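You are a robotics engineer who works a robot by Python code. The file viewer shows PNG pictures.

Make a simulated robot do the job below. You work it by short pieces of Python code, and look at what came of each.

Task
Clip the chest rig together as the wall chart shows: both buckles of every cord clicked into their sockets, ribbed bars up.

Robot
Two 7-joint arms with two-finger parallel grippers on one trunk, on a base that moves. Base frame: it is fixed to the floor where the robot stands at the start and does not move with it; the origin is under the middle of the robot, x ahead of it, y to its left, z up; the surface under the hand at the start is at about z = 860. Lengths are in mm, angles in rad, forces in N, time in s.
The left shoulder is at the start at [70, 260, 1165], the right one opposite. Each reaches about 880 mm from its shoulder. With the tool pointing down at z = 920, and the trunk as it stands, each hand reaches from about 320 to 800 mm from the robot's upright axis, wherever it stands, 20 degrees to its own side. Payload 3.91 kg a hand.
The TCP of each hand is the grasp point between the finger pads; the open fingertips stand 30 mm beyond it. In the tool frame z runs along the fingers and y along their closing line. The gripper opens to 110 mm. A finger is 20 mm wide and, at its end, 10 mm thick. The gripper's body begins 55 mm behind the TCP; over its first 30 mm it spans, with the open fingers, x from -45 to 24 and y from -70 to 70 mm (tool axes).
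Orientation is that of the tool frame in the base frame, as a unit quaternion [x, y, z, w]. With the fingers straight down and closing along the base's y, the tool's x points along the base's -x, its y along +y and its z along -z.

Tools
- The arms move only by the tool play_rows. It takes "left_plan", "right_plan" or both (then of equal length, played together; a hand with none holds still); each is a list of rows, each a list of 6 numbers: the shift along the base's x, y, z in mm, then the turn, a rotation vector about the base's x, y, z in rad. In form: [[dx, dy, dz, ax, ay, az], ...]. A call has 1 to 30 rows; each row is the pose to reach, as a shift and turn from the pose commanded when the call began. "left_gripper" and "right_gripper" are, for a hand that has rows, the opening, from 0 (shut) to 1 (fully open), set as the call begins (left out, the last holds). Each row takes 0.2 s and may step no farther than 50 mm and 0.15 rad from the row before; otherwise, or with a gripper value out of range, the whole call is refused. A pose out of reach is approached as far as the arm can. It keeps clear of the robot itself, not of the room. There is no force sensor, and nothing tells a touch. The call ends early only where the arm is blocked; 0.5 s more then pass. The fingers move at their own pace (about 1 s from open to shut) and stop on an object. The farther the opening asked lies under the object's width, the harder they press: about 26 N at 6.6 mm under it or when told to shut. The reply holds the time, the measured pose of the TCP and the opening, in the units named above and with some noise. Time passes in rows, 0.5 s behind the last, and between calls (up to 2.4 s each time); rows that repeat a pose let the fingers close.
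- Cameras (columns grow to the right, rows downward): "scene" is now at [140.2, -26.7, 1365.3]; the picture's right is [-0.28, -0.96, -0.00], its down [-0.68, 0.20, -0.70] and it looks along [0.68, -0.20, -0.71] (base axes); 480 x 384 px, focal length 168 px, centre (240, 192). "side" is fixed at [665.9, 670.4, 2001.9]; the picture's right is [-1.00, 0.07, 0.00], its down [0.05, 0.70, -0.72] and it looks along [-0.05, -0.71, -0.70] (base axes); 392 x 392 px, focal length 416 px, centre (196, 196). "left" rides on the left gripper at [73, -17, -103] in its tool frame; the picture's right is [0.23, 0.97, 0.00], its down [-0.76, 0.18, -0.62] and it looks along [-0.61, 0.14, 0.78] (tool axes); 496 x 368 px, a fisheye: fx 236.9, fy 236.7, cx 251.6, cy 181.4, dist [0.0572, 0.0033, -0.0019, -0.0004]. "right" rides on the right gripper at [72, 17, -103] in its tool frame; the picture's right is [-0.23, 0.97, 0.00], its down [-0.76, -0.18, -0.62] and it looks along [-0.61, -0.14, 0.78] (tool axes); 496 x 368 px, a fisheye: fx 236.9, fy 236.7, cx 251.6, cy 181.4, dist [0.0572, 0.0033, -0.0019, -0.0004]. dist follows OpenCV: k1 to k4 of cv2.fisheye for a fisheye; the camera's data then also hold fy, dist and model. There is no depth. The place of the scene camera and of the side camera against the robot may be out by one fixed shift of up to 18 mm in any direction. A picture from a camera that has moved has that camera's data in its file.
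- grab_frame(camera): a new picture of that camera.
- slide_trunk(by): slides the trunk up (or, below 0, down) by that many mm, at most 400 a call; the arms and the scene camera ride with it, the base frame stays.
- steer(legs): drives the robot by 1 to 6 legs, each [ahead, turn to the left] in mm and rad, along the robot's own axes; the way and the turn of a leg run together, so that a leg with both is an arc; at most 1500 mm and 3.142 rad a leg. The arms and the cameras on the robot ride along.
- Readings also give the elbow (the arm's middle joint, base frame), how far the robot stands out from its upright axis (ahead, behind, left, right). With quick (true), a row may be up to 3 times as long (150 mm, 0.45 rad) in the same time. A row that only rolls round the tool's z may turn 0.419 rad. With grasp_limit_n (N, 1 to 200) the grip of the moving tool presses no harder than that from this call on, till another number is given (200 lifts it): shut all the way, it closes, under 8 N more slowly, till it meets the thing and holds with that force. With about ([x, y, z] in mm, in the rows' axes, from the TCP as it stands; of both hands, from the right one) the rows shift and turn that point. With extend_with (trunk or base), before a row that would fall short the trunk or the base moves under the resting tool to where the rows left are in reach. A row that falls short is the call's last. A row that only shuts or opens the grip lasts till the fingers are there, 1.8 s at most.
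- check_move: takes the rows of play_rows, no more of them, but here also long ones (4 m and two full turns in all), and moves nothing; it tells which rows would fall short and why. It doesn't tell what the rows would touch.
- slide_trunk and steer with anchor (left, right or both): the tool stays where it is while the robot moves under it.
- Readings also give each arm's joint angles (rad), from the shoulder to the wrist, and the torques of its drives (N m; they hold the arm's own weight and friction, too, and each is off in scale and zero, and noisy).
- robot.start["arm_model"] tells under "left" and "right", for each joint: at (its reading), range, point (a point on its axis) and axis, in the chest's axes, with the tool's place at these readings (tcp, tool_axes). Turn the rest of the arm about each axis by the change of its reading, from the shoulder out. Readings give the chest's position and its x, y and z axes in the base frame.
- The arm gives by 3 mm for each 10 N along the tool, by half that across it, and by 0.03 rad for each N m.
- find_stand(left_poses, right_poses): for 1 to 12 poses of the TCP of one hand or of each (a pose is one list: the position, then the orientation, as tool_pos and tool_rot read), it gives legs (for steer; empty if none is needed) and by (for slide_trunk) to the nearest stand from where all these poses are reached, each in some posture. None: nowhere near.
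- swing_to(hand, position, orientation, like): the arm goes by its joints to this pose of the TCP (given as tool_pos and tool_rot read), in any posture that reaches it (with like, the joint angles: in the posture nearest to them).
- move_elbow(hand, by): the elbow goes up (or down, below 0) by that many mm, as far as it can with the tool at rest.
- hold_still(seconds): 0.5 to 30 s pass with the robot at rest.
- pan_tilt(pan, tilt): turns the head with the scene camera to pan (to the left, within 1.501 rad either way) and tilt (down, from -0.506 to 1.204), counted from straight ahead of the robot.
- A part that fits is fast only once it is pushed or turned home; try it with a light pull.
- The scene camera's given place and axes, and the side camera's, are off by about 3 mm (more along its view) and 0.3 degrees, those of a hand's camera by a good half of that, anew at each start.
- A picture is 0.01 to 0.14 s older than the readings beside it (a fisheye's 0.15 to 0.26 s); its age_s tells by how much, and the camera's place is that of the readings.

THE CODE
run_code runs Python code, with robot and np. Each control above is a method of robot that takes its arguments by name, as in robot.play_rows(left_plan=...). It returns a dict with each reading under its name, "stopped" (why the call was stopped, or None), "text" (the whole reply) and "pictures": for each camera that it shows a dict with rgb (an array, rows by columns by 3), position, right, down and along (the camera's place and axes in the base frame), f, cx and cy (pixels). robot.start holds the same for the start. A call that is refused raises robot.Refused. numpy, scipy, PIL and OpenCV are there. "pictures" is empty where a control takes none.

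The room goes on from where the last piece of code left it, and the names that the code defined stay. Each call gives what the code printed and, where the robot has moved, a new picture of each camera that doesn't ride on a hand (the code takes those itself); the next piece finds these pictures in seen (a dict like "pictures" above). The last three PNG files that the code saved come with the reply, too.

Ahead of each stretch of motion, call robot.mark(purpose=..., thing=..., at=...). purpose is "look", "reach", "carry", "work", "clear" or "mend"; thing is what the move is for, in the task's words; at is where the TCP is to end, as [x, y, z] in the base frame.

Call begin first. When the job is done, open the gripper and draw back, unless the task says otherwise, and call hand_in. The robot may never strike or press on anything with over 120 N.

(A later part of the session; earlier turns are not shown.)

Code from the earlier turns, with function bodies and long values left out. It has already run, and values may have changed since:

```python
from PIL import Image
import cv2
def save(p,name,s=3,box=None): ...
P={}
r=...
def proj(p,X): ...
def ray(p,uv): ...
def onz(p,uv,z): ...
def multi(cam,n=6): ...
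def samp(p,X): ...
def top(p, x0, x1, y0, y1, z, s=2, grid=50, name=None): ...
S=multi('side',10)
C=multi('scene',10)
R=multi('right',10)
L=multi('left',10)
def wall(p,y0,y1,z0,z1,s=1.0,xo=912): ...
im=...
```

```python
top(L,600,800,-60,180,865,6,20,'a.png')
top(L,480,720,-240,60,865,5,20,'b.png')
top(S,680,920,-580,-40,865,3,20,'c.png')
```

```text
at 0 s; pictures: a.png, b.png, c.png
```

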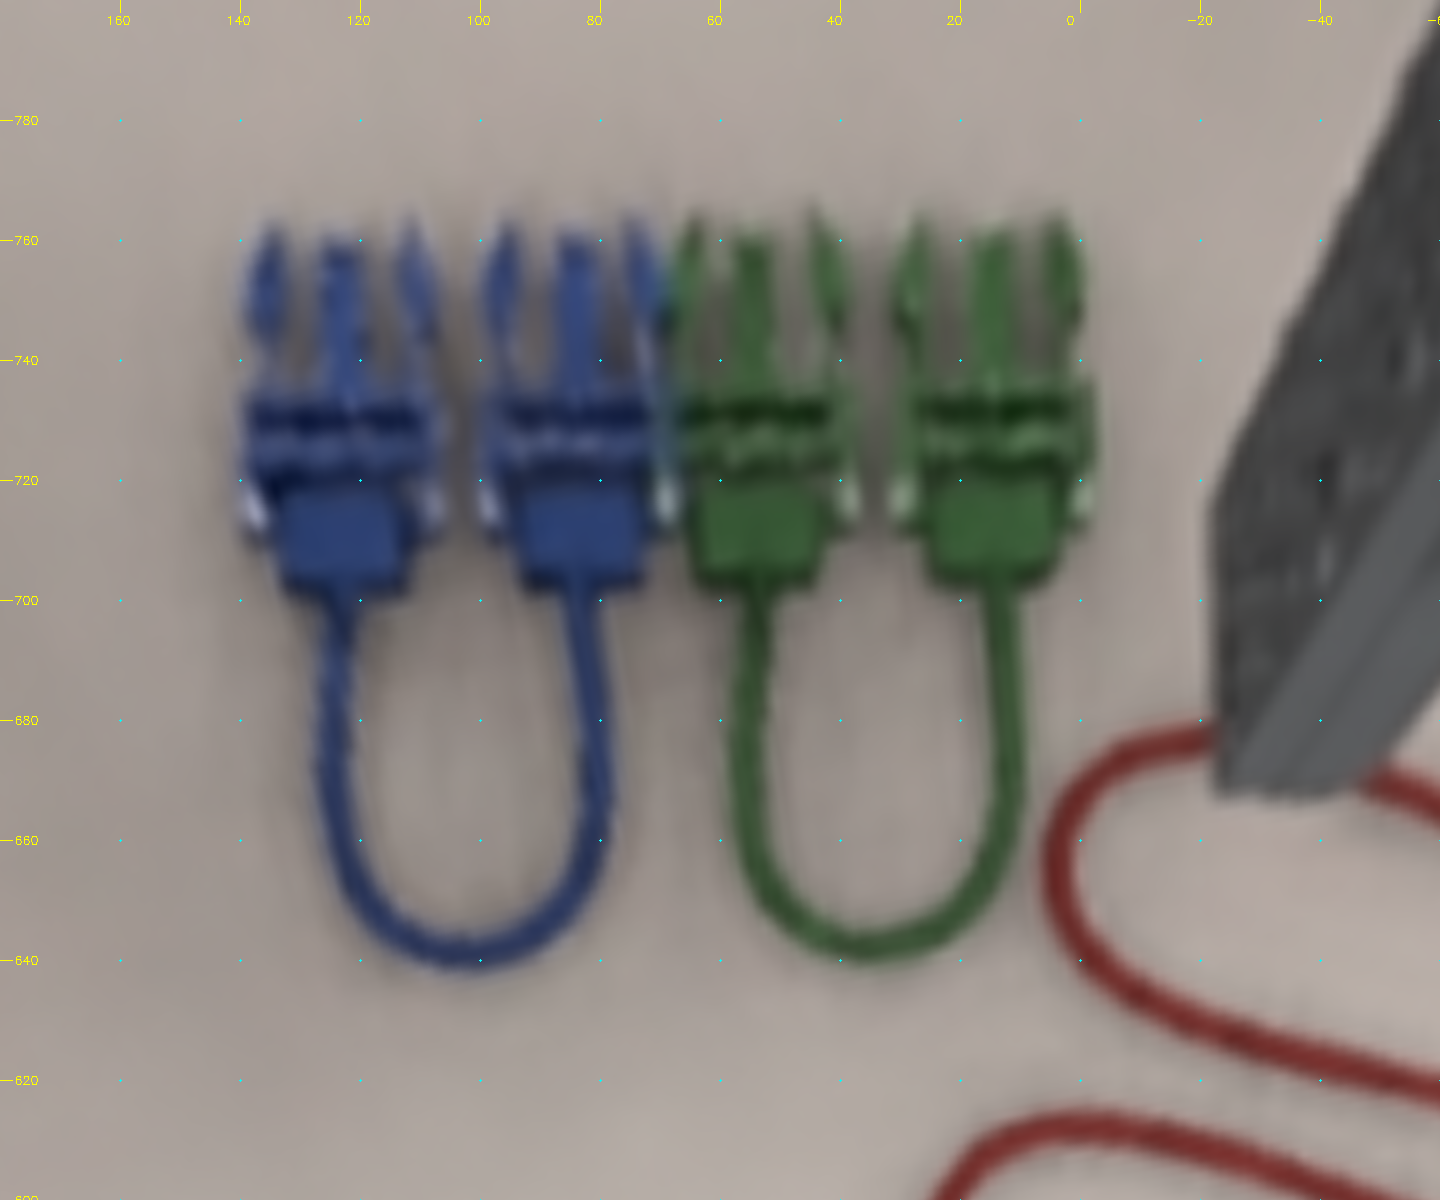

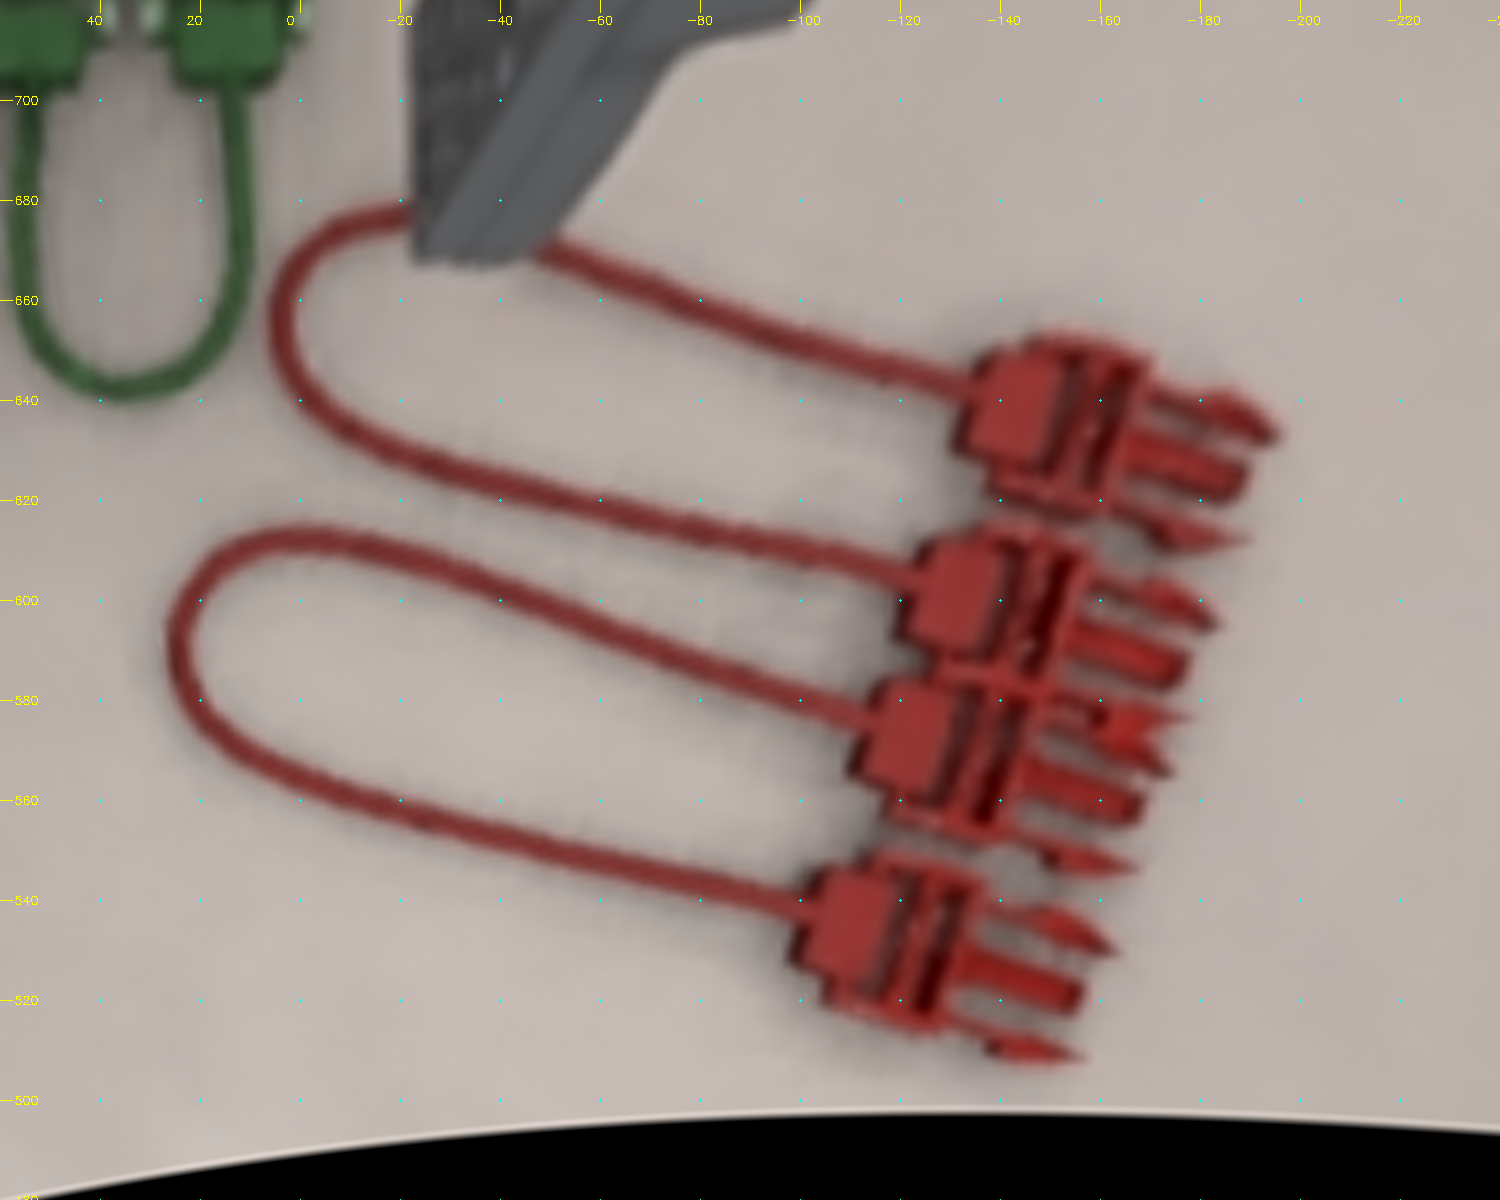

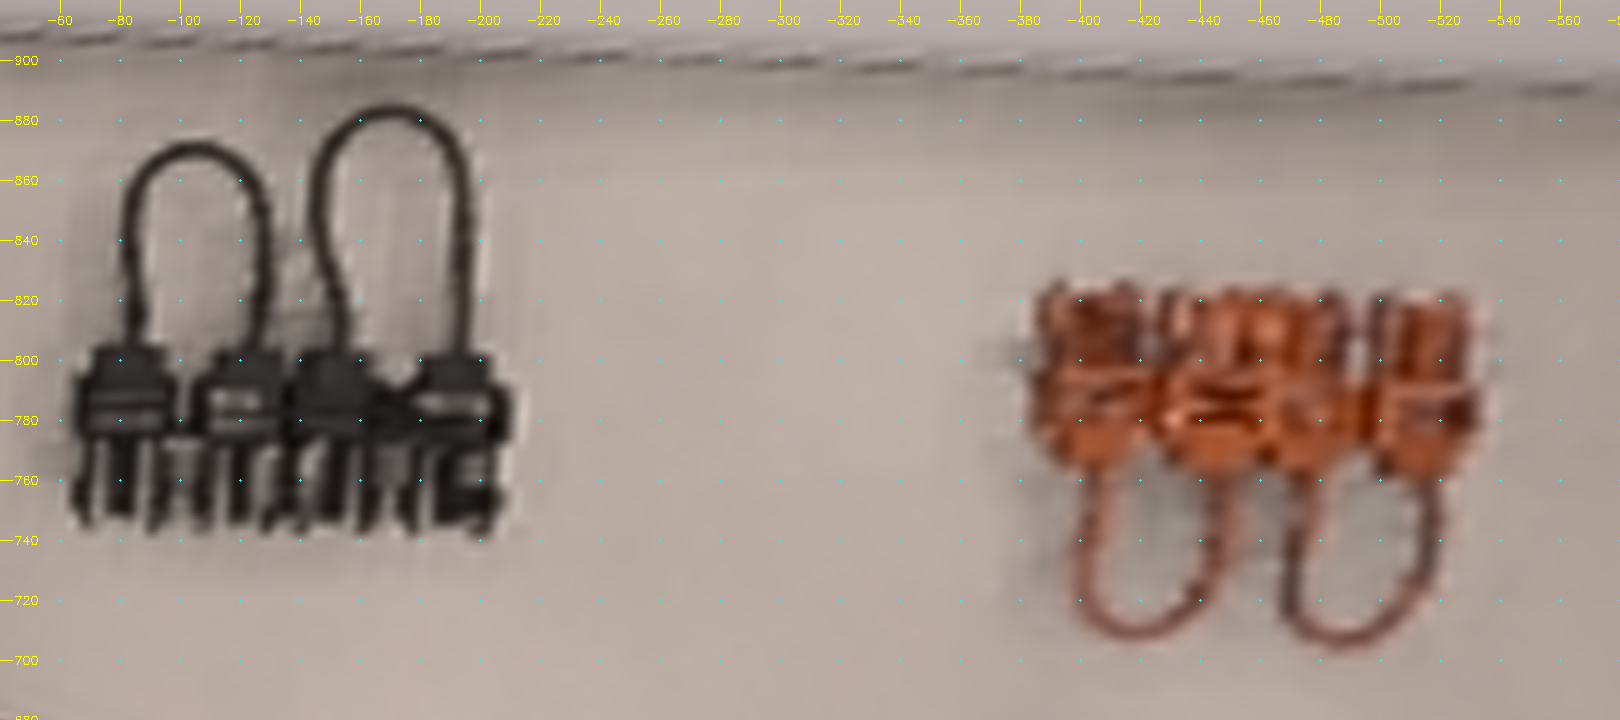

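```python
from scipy.spatial.transform import Rotation as Rot
from scipy.optimize import least_squares
AM=robot.start['arm_model']
def fk(side,q):
    m=AM[side]; Rm=np.eye(3); t=np.zeros(3); pts=[]
    for i in range(7):
        p=Rm@np.array(m['point'][i])+t; a=Rm@np.array(m['axis'][i]); a/=np.linalg.norm(a); pts.append(p)
        Q=Rot.from_rotvec(a*(q[i]-m['at'][i])).as_matrix()
        Rm=Q@Rm; t=Q@(t-p)+p
    return Rm@np.array(m['tcp'])+t, Rm@np.array(m['tool_axes']).T, np.array(pts)
print(np.round(fk('left',np.zeros(7))[2]),fk('left',np.zeros(7))[:2])
def Rdown(yaw,pitch=0):
    # tool x points along base direction yaw, tool z down; pitch>0 leans the wrist back
    x=np.array([np.cos(yaw),np.sin(yaw),0]);z=np.array([0,0,-1.]);y=np.cross(z,x)
    return np.stack([x,y,z],1)@Rot.from_rotvec([0,pitch,0]).as_matrix()
def ik(side,p,Rt,q0=None,w=0.02):
    rg=np.array(AM[side]['range']); 
    if q0 is None: q0=np.array(AM[side]['at'])
    q0=np.clip(q0,rg[:,0]+0.021,rg[:,1]-0.021)
    def f(q):
        a,b,_=fk(side,q); return np.r_[(a-p)/100,Rot.from_matrix(b@Rt.T).as_rotvec(),w*(q-q0)]
    s=least_squares(f,q0,bounds=(rg[:,0]+0.02,rg[:,1]-0.02),max_nfev=60); e=f(s.x)
    return s.x,np.linalg.norm(e[:3])*100,np.linalg.norm(e[3:6])
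# wrist reach map of the left arm, tool down (chest frame)
import time;t0=time.time()
for dz in [-265,-400]:
    print('tcp z rel chest',dz)
    for fw in range(700,-501,-100):
        row=''
        for lf in range(900,199,-100):
            best=None
            for q0 in [np.array(AM['left']['at']),np.array([0.8,1.2,-0.6,1.4,0,0.8,0]),np.array([2.5,1.4,-2.3,1.4,-1,0.8,0])]:
                p=np.array([fw,lf,dz]);rg=np.array(AM['left']['range'])
                def f(q):
                    a,b,_=fk('left',np.r_[q,0]); return np.r_[(a-p)/100,b[:,2]-[0,0,-1],0.005*(q-q0[:6])]
                s=least_squares(f,np.clip(q0[:6],rg[:6,0]+.03,rg[:6,1]-.03),bounds=(rg[:6,0]+.02,rg[:6,1]-.02),max_nfev=25)
                if np.linalg.norm(f(s.x)[:6])<0.01:
                    b=fk('left',np.r_[s.x,0])[1]; best=np.degrees(np.arctan2(b[1,0],b[0,0])); break
            row+='%6s'%('-' if best is None else int(best))
        print('%5d'%fw,row)
print(time.time()-t0)
```

```text
[[  70.  188.    0.]
 [  70.  260.    0.]
 [  70.  260. -113.]
 [ 101.  260. -378.]
 [  70.  260. -610.]
 [  70.  260. -688.]
 [  70.  260. -743.]] (array([  69.92796692,  260.09576004, -877.9069163 ]), array([[-1.00000013e+00,  5.04212161e-06,  3.22984506e-04],
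       [ 4.78759043e-06,  1.00000008e+00, -4.49927807e-05],
       [-3.22984696e-04, -4.49911464e-05, -1.00000021e+00]]))
tcp z rel chest -265
  700      -     -     -     -     -     -    63    53
  600      -     -     -    95    72    54    38    28
  500      -     -   102    78    57    39    22     9
  400      -   121    96    73    50    28     6    -9
  300      -   118    95    65    46     -     -     -
  200     45   122    98    75     -     -     -     -
  100    128   123   107    86     -     -     -     -
    0    143   126   116   104     -     -     -     -
 -100    137   129   131   119   124     -     -     -
 -200      -   119   141   130     -     -     -     -
 -300      -   163   146     -     -     -     -     -
 -400      -     -   178     -     -     -     -     -
 -500      -     -     -     -     -     -     -     -
tcp z rel chest -400
  700      -     -     -     -     -     -     -     -
  600      -     -     -    78    69    54    41    32
  500      -     -    95    77    61    45    28    15
  400      -    99    91    74    55    36    17     0
  300      -   108    94    76    55    31     3   -20
  200     94   117   102    84    62     -     -     -
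  100     93   126   112    96    78     -     -     -
    0    130   134   116   113   103     -     -     -
 -100      -   128   101   128   121   151     -     -
 -200      -    43    76    99   120   145     -     -
 -300      -     -   163    92   114   135     -     -
 -400      -     -     -    70   100     -     -     -
 -500      -     -     -     -     -     -     -     -
15.84115982055664
at 0 s; pictures: none, as the robot has not moved
```

```python
robot.mark(purpose='look',thing='aisle along the bench to the chest rig',at=[573,99,1107])
r=robot.pan_tilt(pan=-1.45,tilt=0.55)
C2=multi('scene',4); save(C2,'a.png',2.5); print(r['text'])
```

```text
clock: 1.8
left_tool_pos: [572.6, 98.7, 1107.3]
left_tool_rot: [0.0, 1.0, 0.0, -0.001]
left_grip_width: 110.2
left_joint angles: [2.147, 0.098, -1.939, 1.286, -1.459, 0.634, 2.686]
left_joint torques: [18.44, 4.09, 7.14, -6.72, -0.23, 0.18, -0.3]
left_elbow: [394.4, 268.8, 1359.9]
right_tool_pos: [438.2, -353.5, 1049.9]
right_tool_rot: [0.0, 1.0, 0.0, 0.0]
right_grip_width: 110.0
right_joint angles: [2.257, 0.883, -2.004, 2.105, -1.459, 0.419, 2.723]
right_joint torques: [15.13, -8.19, 7.85, -2.75, -0.19, -0.13, -0.25]
right_elbow: [280.1, -534.9, 1321.7]
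trunk travel left (down, up): [-675.0, 265.0]
robot x, y, heading: [0.6, -0.3, 0.004]
stands out: [626.0, 284.0, 345.0, 611.0]
chest position: [0.8, 0.4, 1165.7]
chest axes: [[1.0, 0.0, -0.0002], [0.0, 1.0, 0.0002], [0.0002, -0.0002, 1.0]]
head pan, tilt: [-1.452, 0.55]
at 2 s; pictures: scene, side, a.png
```

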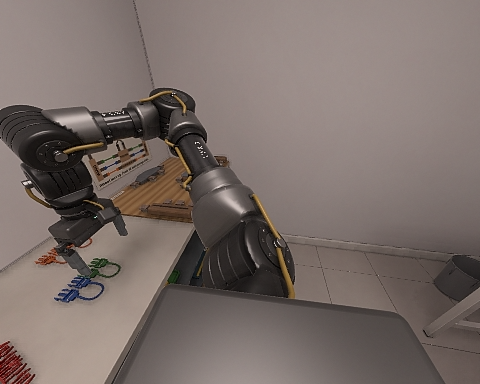

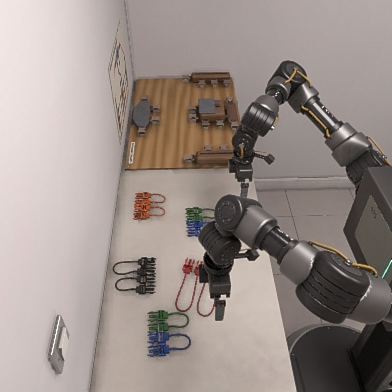

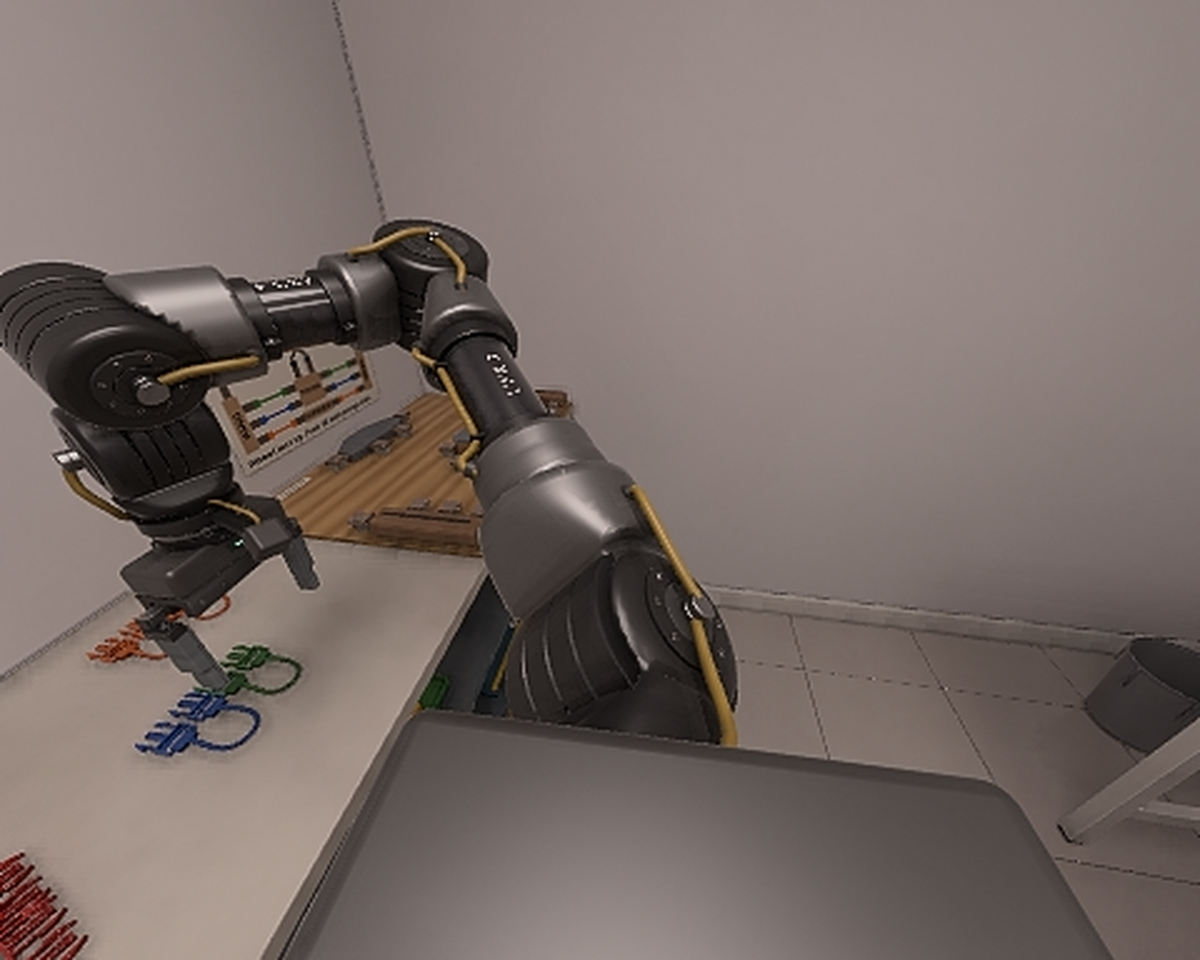

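```python
for nm,uv,z in [('leg foot',(1070,838),0),('bucket',(1110,730),0),('wall base',(790,613),0),('wall base',(1040,645),0),('bench edge',(478,565),860),('bench edge',(270,940),860)]:
    print(nm,onz(C2,np.array(uv)/2.5,z).round())
print(onz(C,[[42.5,301.5],[250,253],[390,216],[478,196]],860).round())
print('wall base',onz(S,[[300,192],[350,191]],0).round())
Image.fromarray(wall(C2,-1400,-700,880,1350,2)).save('a.png')
```

```text
leg foot [-1119.  -703.     0.]
bucket [-1476. -1025.     0.]
wall base [ -581. -1395.     0.]
wall base [-1497. -1348.     0.]
bench edge [ 350. -643.  860.]
bench edge [ 358. -172.  860.]
[[  384.   431.   860.]
 [  356.  -122.   860.]
 [  344.  -666.   860.]
 [  321. -1105.   860.]]
wall base [[ -207. -1367.     0.]
 [ -557. -1352.     0.]]
at 2 s; pictures: a.png
```

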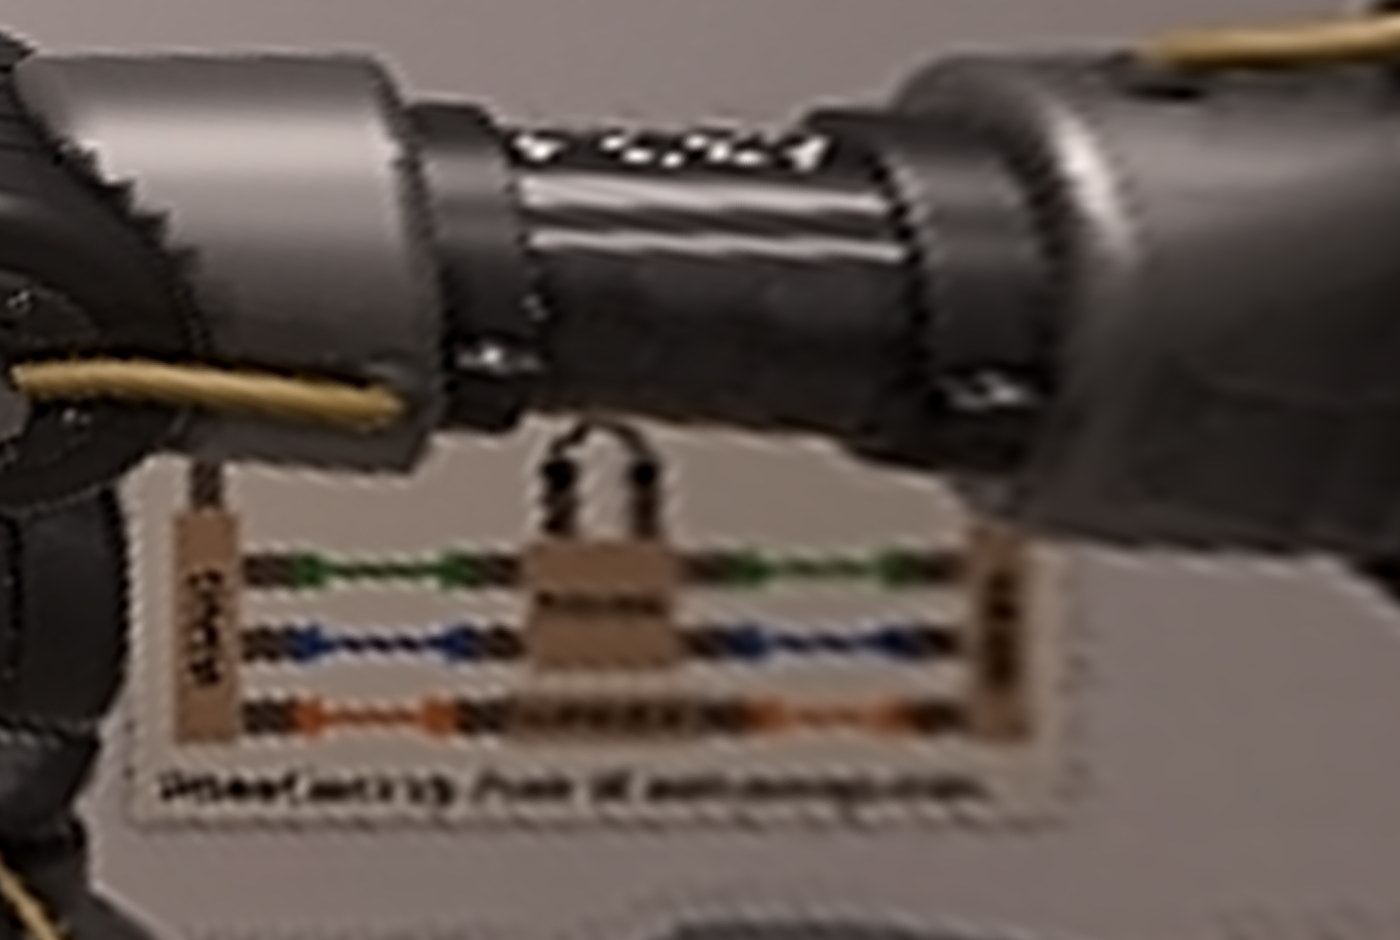

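```python
robot.mark(purpose='reach',thing='orange cord',at=[63,-1025,1107])
r=robot.steer(legs=[[0,-1.606],[450,0]]); print(r['text'])
r=robot.pan_tilt(pan=1.0,tilt=0.5); ST=r
C3=multi('scene',6); save(C3,'a.png',3)
```

```text
clock: 8.8
left_tool_pos: [78.1, -1025.3, 1106.3]
left_tool_rot: [0.714, 0.7, 0.002, -0.001]
left_grip_width: 110.2
left_joint angles: [2.147, 0.098, -1.937, 1.285, -1.461, 0.632, 2.684]
left_joint torques: [18.35, 4.4, 6.44, -6.22, -0.35, 0.18, -0.35]
left_elbow: [249.1, -848.7, 1358.0]
right_tool_pos: [-371.9, -881.3, 1048.8]
right_tool_rot: [0.715, 0.699, 0.0, 0.0]
right_grip_width: 110.0
right_joint angles: [2.255, 0.885, -2.002, 2.105, -1.461, 0.419, 2.723]
right_joint torques: [15.49, -7.81, 8.25, -2.92, -0.17, 0.01, -0.24]
right_elbow: [-552.0, -719.4, 1320.8]
trunk travel left (down, up): [-675.0, 265.0]
robot x, y, heading: [-9.8, -447.3, -1.585]
stands out: [627.0, 284.0, 345.0, 611.0]
chest position: [-9.6, -451.1, 1165.1]
chest axes: [[-0.02, -0.9998, -0.0014], [0.9998, -0.02, 0.0002], [-0.0002, -0.0014, 1.0]]
head pan, tilt: [-1.452, 0.55]
at 11 s; pictures: scene, side, a.png
```

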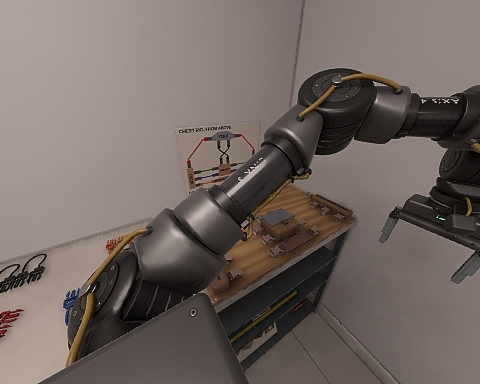

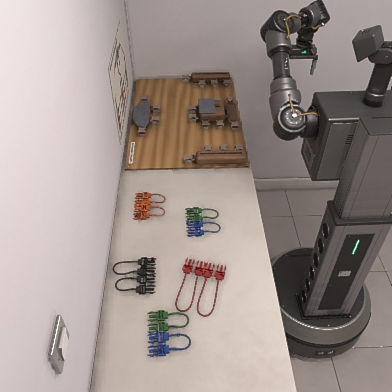

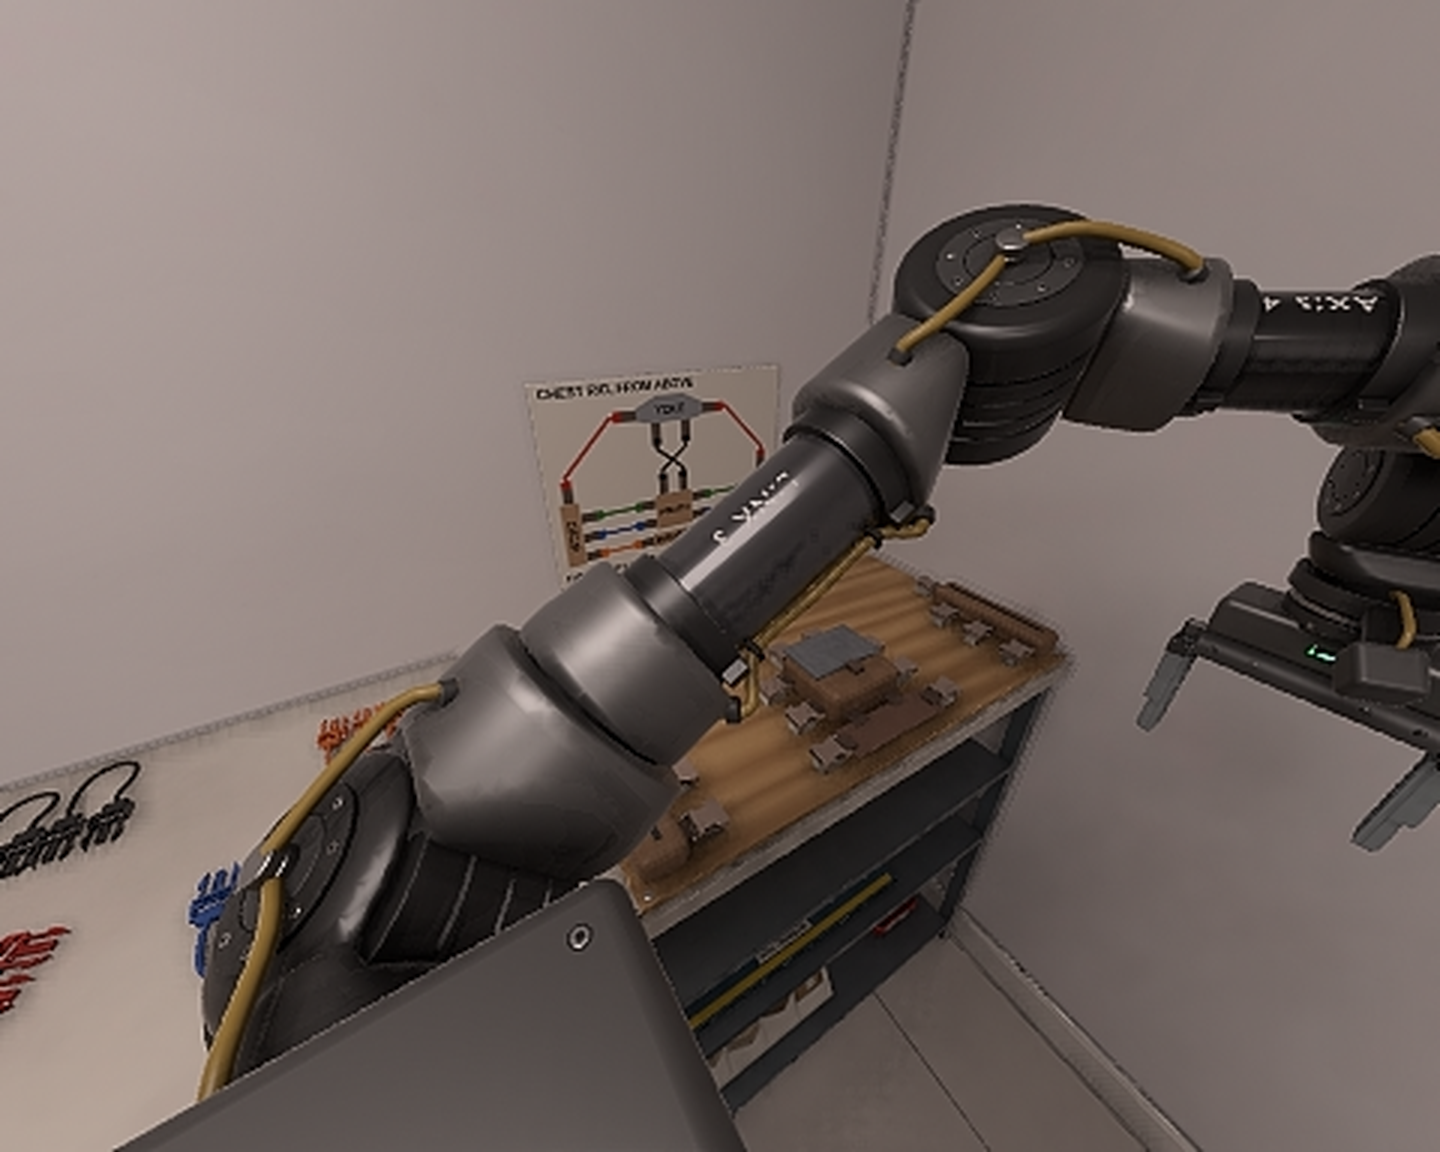

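```python
Image.fromarray(wall(C3,-1330,-730,900,1330,2.5)).save('a.png')
S2=multi('side',10)
top(C3,280,900,-1500,-600,905,1.7,50,'b.png')
top(S2,280,900,-1500,-600,905,1.7,50,'c.png')
def wrap(a): return (a+np.pi)%(2*np.pi)-np.pi
def Rq(q): return Rot.from_quat(q).as_matrix()
def cur():
    Rm=Rq(ST['left_tool_rot']); return np.array(ST['left_tool_pos'],float),Rm
def yawof(Rm): return np.arctan2(-Rm[0,1],Rm[1,1])+np.pi   # from tool y
print(wrap(yawof(Rdown(0.3,0.2))),wrap(yawof(cur()[1])))
```

```text
0.2999999999999998 1.5509920728232078
at 11 s; pictures: a.png, b.png, c.png
```

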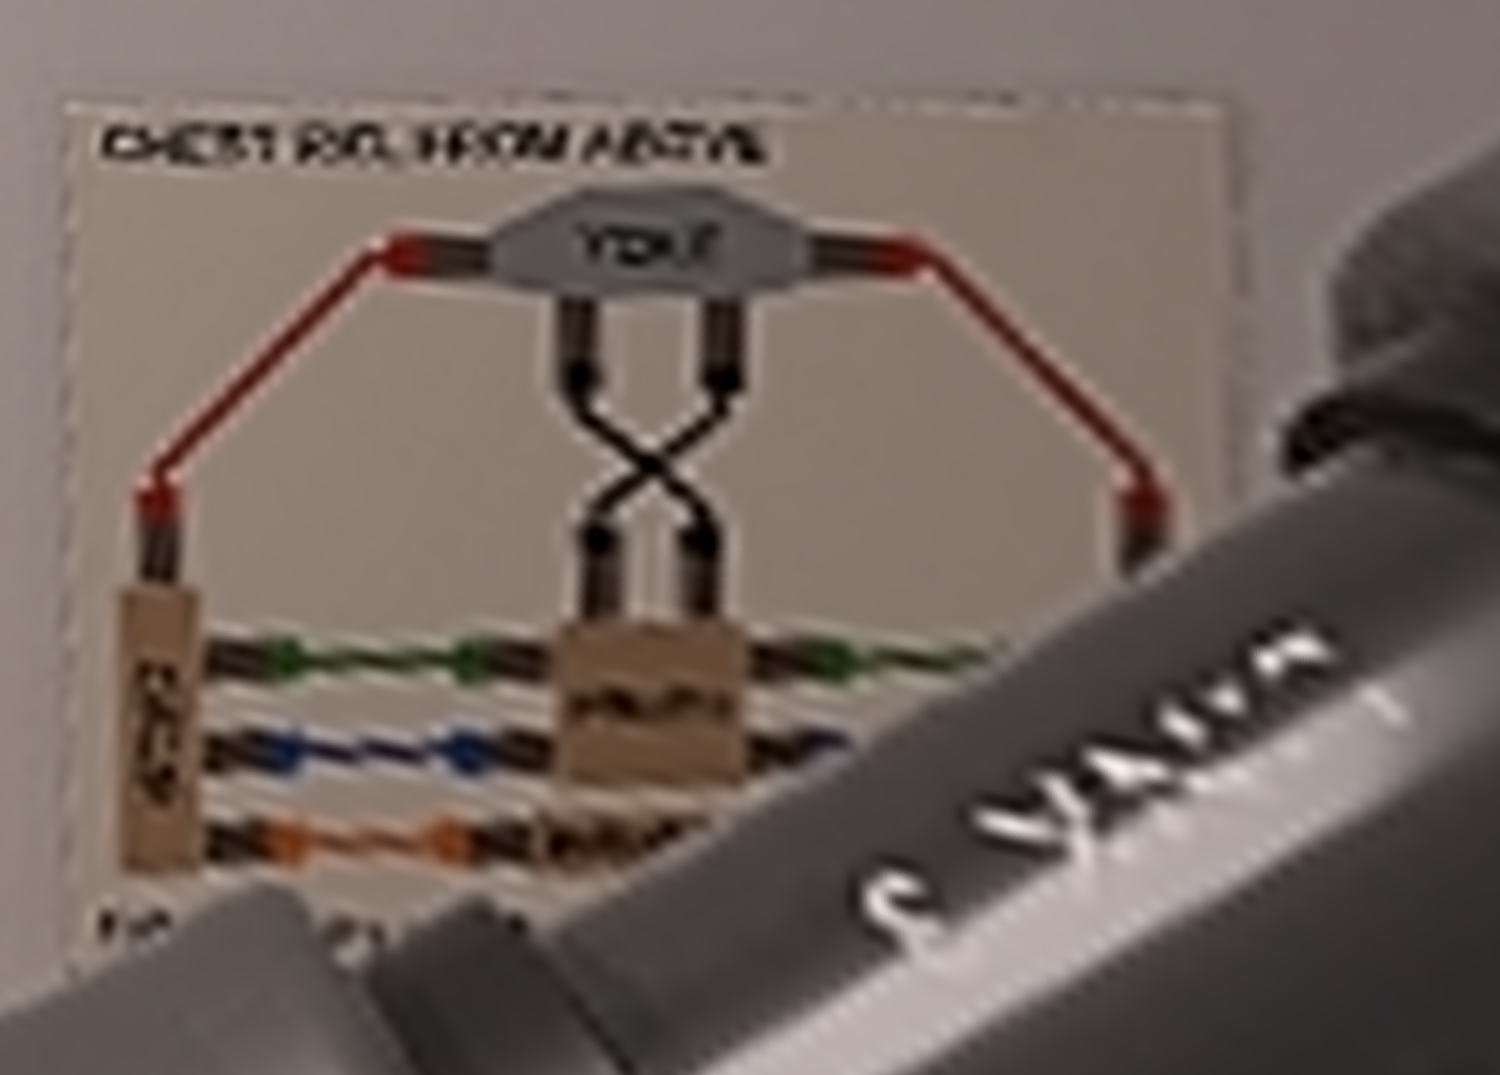

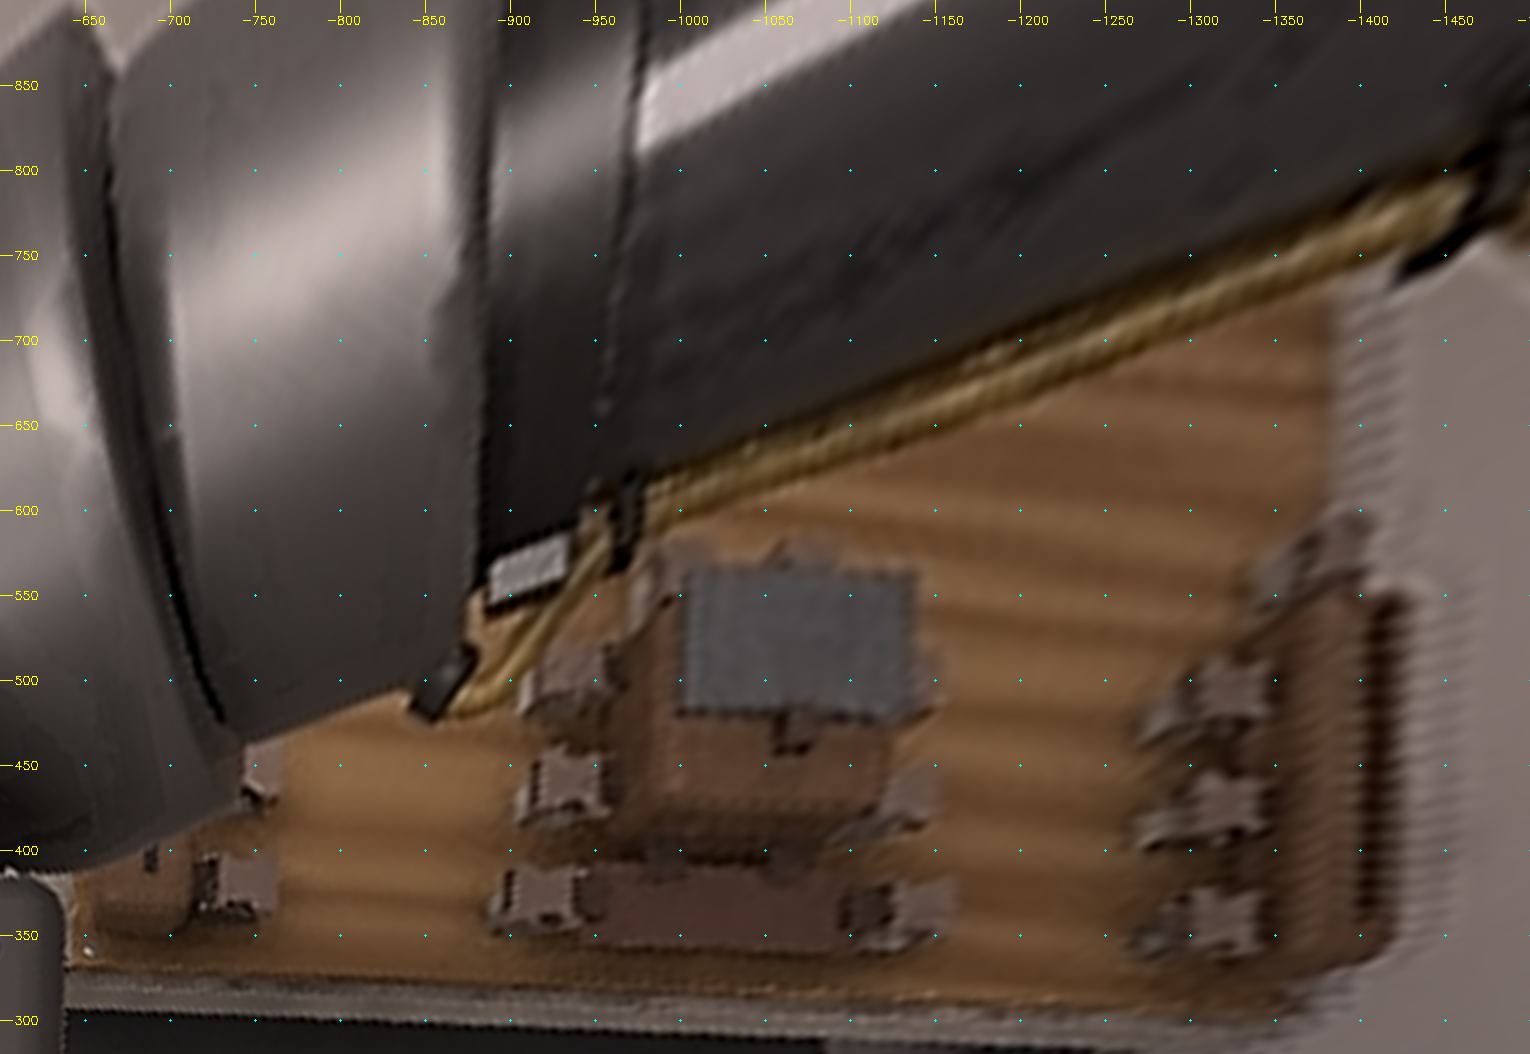

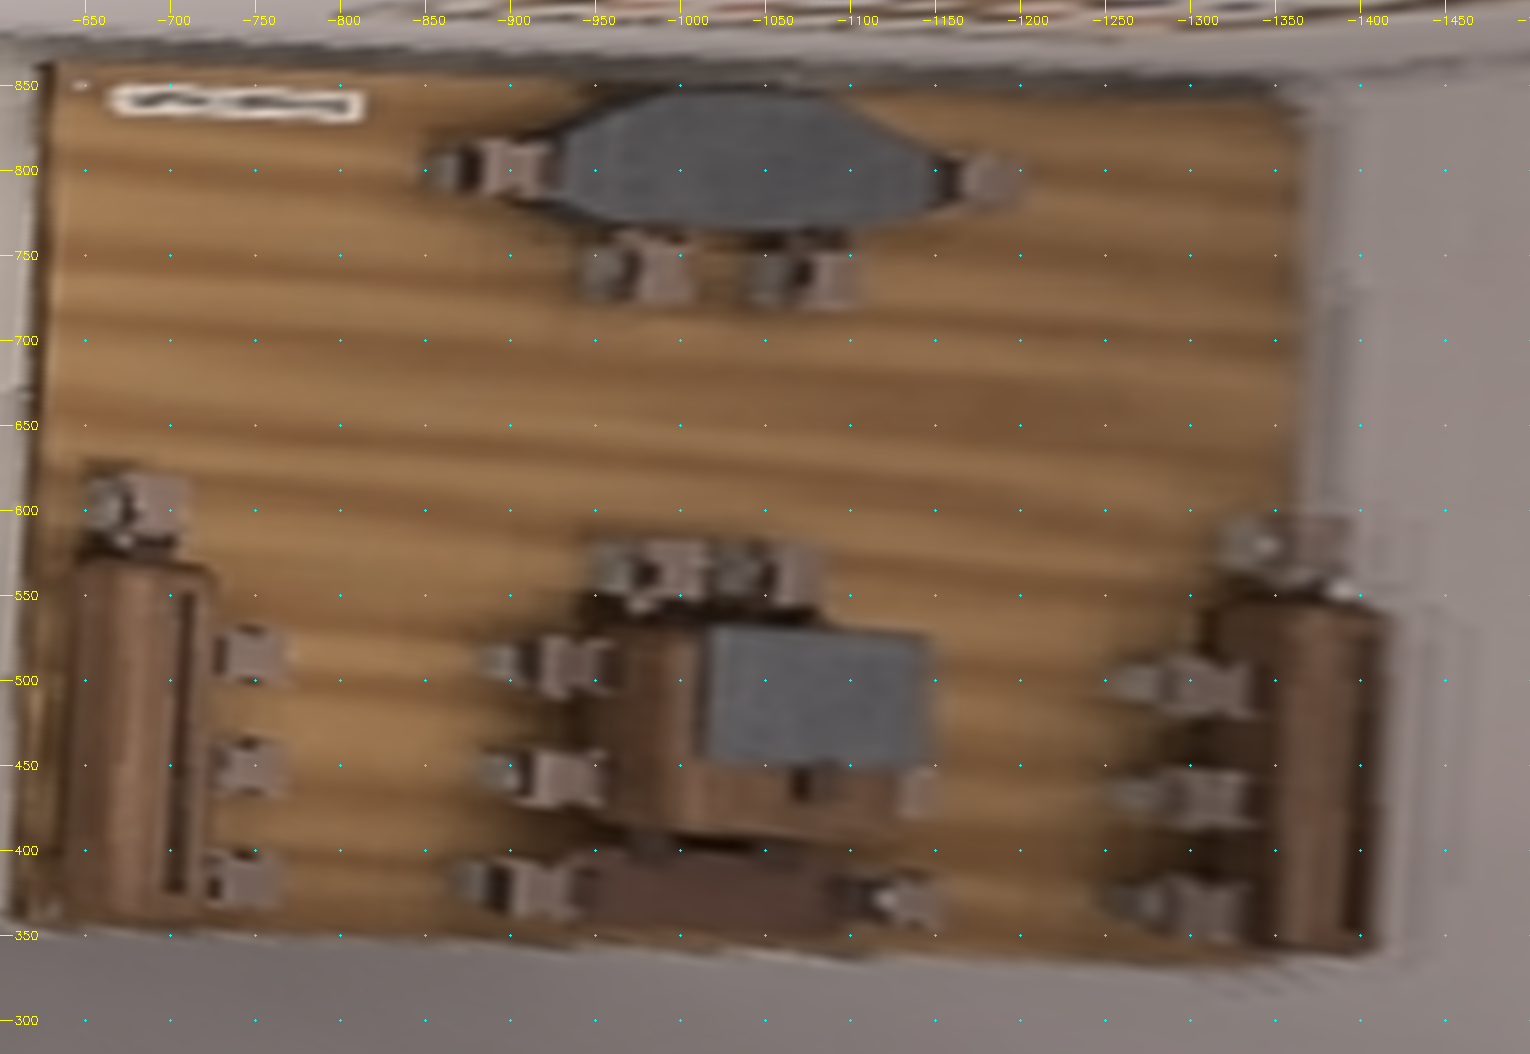

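```python
def pitchof(Rm): return np.arcsin(np.clip(Rm[2,0],-1,1))
def Rd(yaw,pitch=0):
    # tool x along yaw; pitch>0 raises the tool's +x side (wrist leans back)
    x=np.array([np.cos(yaw),np.sin(yaw),0]);z=np.array([0,0,-1.]);y=np.cross(z,x)
    x2=x*np.cos(pitch)-z*np.sin(pitch); z2=z*np.cos(pitch)+x*np.sin(pitch)
    return np.stack([x2,y,z2],1)
YAW=wrap(yawof(cur()[1]))   # unwrapped yaw of the hand
def curyaw():
    y=yawof(cur()[1]); return YAW+wrap(y-YAW)
def plan(wps,v=40,w=0.135,rnd=25,ease=True):
    """wps: list of (x,y,z,yaw[,pitch]); rows from the measured pose, corners rounded"""
    p0,R0=cur(); y0=curyaw(); pt0=pitchof(R0)
    W=np.array([np.r_[p0,y0,pt0]]+[np.r_[q,np.zeros(5-len(q))] for q in wps],float)
    cost=lambda D:np.maximum(np.linalg.norm(D[...,:3],axis=-1)/v,np.linalg.norm(D[...,3:],axis=-1)/w)
    pts=[W[0]]
    for i in range(1,len(W)-1):
        a,b,c=W[i-1],W[i],W[i+1]
        fa=min(0.45,rnd/max(1e-6,np.linalg.norm((a-b)[:3])));fc=min(0.45,rnd/max(1e-6,np.linalg.norm((c-b)[:3])))
        A=b+(a-b)*fa;B=b+(c-b)*fc
        for t in np.linspace(0,1,9): pts.append((1-t)**2*A+2*t*(1-t)*b+t*t*B)
    pts.append(W[-1]);pts=np.array(pts)
    s=np.r_[0,np.cumsum(cost(np.diff(pts,axis=0))+1e-9)]
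    n=max(1,int(np.ceil(s[-1]+(1.4 if ease and s[-1]>1 else 0))))
    wt=np.ones(n)
    if ease and n>=3: wt[0]=0.55;wt[-1]=0.35
    if ease and n>=5: wt[-2]=0.75
    ss=np.cumsum(wt)/wt.sum()*s[-1]
    Q=np.stack([np.interp(ss,s,pts[:,k]) for k in range(5)],1)
    E=R0@Rd(y0,pt0).T; e=Rot.from_matrix(E).as_rotvec()
    poses=[(q[:3],Rot.from_rotvec(e*(1-f)).as_matrix()@Rd(q[3],q[4])) for q,f in zip(Q,ss/s[-1])]
    return poses,W[-1][3]
def rows_of(poses,p0,R0):
    return [[float(round(x,4)) for x in np.r_[p-p0,Rot.from_matrix(Rm@R0.T).as_rotvec()]] for p,Rm in poses]
def brief():
    p,Rm=cur(); print('t',ST['clock'],'tcp',p,'yaw %.3f pitch %.3f roll %.3f'%(curyaw(),pitchof(Rm),Rm[2,1]),'w',ST['left_grip_width'],'q',ST['left_joint angles'],'tq',ST['left_joint torques'],'stopped',ST['stopped'])
def chk(wps,**k):
    poses,_=plan(wps,**k); 
    if len(poses)>30: poses=[poses[int(i)] for i in np.linspace(0,len(poses)-1,30)]
    r=robot.check_move(left_plan=rows_of(poses,*cur())); print(r['text']); return r
def go(wps,grip=None,hold=0,quiet=False,**k):
    global ST,YAW
    poses,yend=plan(wps,**k); poses+= [poses[-1]]*hold
    ref=cur(); nch=int(np.ceil(len(poses)/30)); m=int(np.ceil(len(poses)/nch))
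    for i in range(0,len(poses),m):
        ch=poses[i:i+m]; kw={}
        if grip is not None and i==0: kw['left_gripper']=float(grip)/110
        ST=robot.play_rows(left_plan=rows_of(ch,*ref),**kw); ref=ch[-1]
        if ST['stopped']: print('STOPPED',ST['text']); break
    YAW=yend
    if not quiet: brief()
    return ST
def rel(ds,grip=None,quiet=False,**kw):
    global ST
    if grip is not None: kw['left_gripper']=float(grip)/110
    ST=robot.play_rows(left_plan=[[float(x) for x in np.r_[d,np.zeros(6-len(d))]] for d in ds],**kw)
    if ST['stopped']: print('STOPPED',ST['text'])
    if not quiet: brief()
    return ST
chk([(445,-830,1020,1.535),(620,-690,1010,0.8),(750,-517,960,-0.04)])
chk([(445,-830,1020,1.535)])
```

```text
left hand would fall short: row 12, 13, 14, 15, 16, 17, 18, 19, 20, 21, 22, 23, 24 (row 12: joint 3, 5 at its end (1 is at the shoulder); short by 14.0 mm and 0.035 rad; another posture of the arm reaches the last pose; with extend_with the robot looks for a place from which the rows are in reach)
every row is in reach
at 11 s; pictures: scene, side
```

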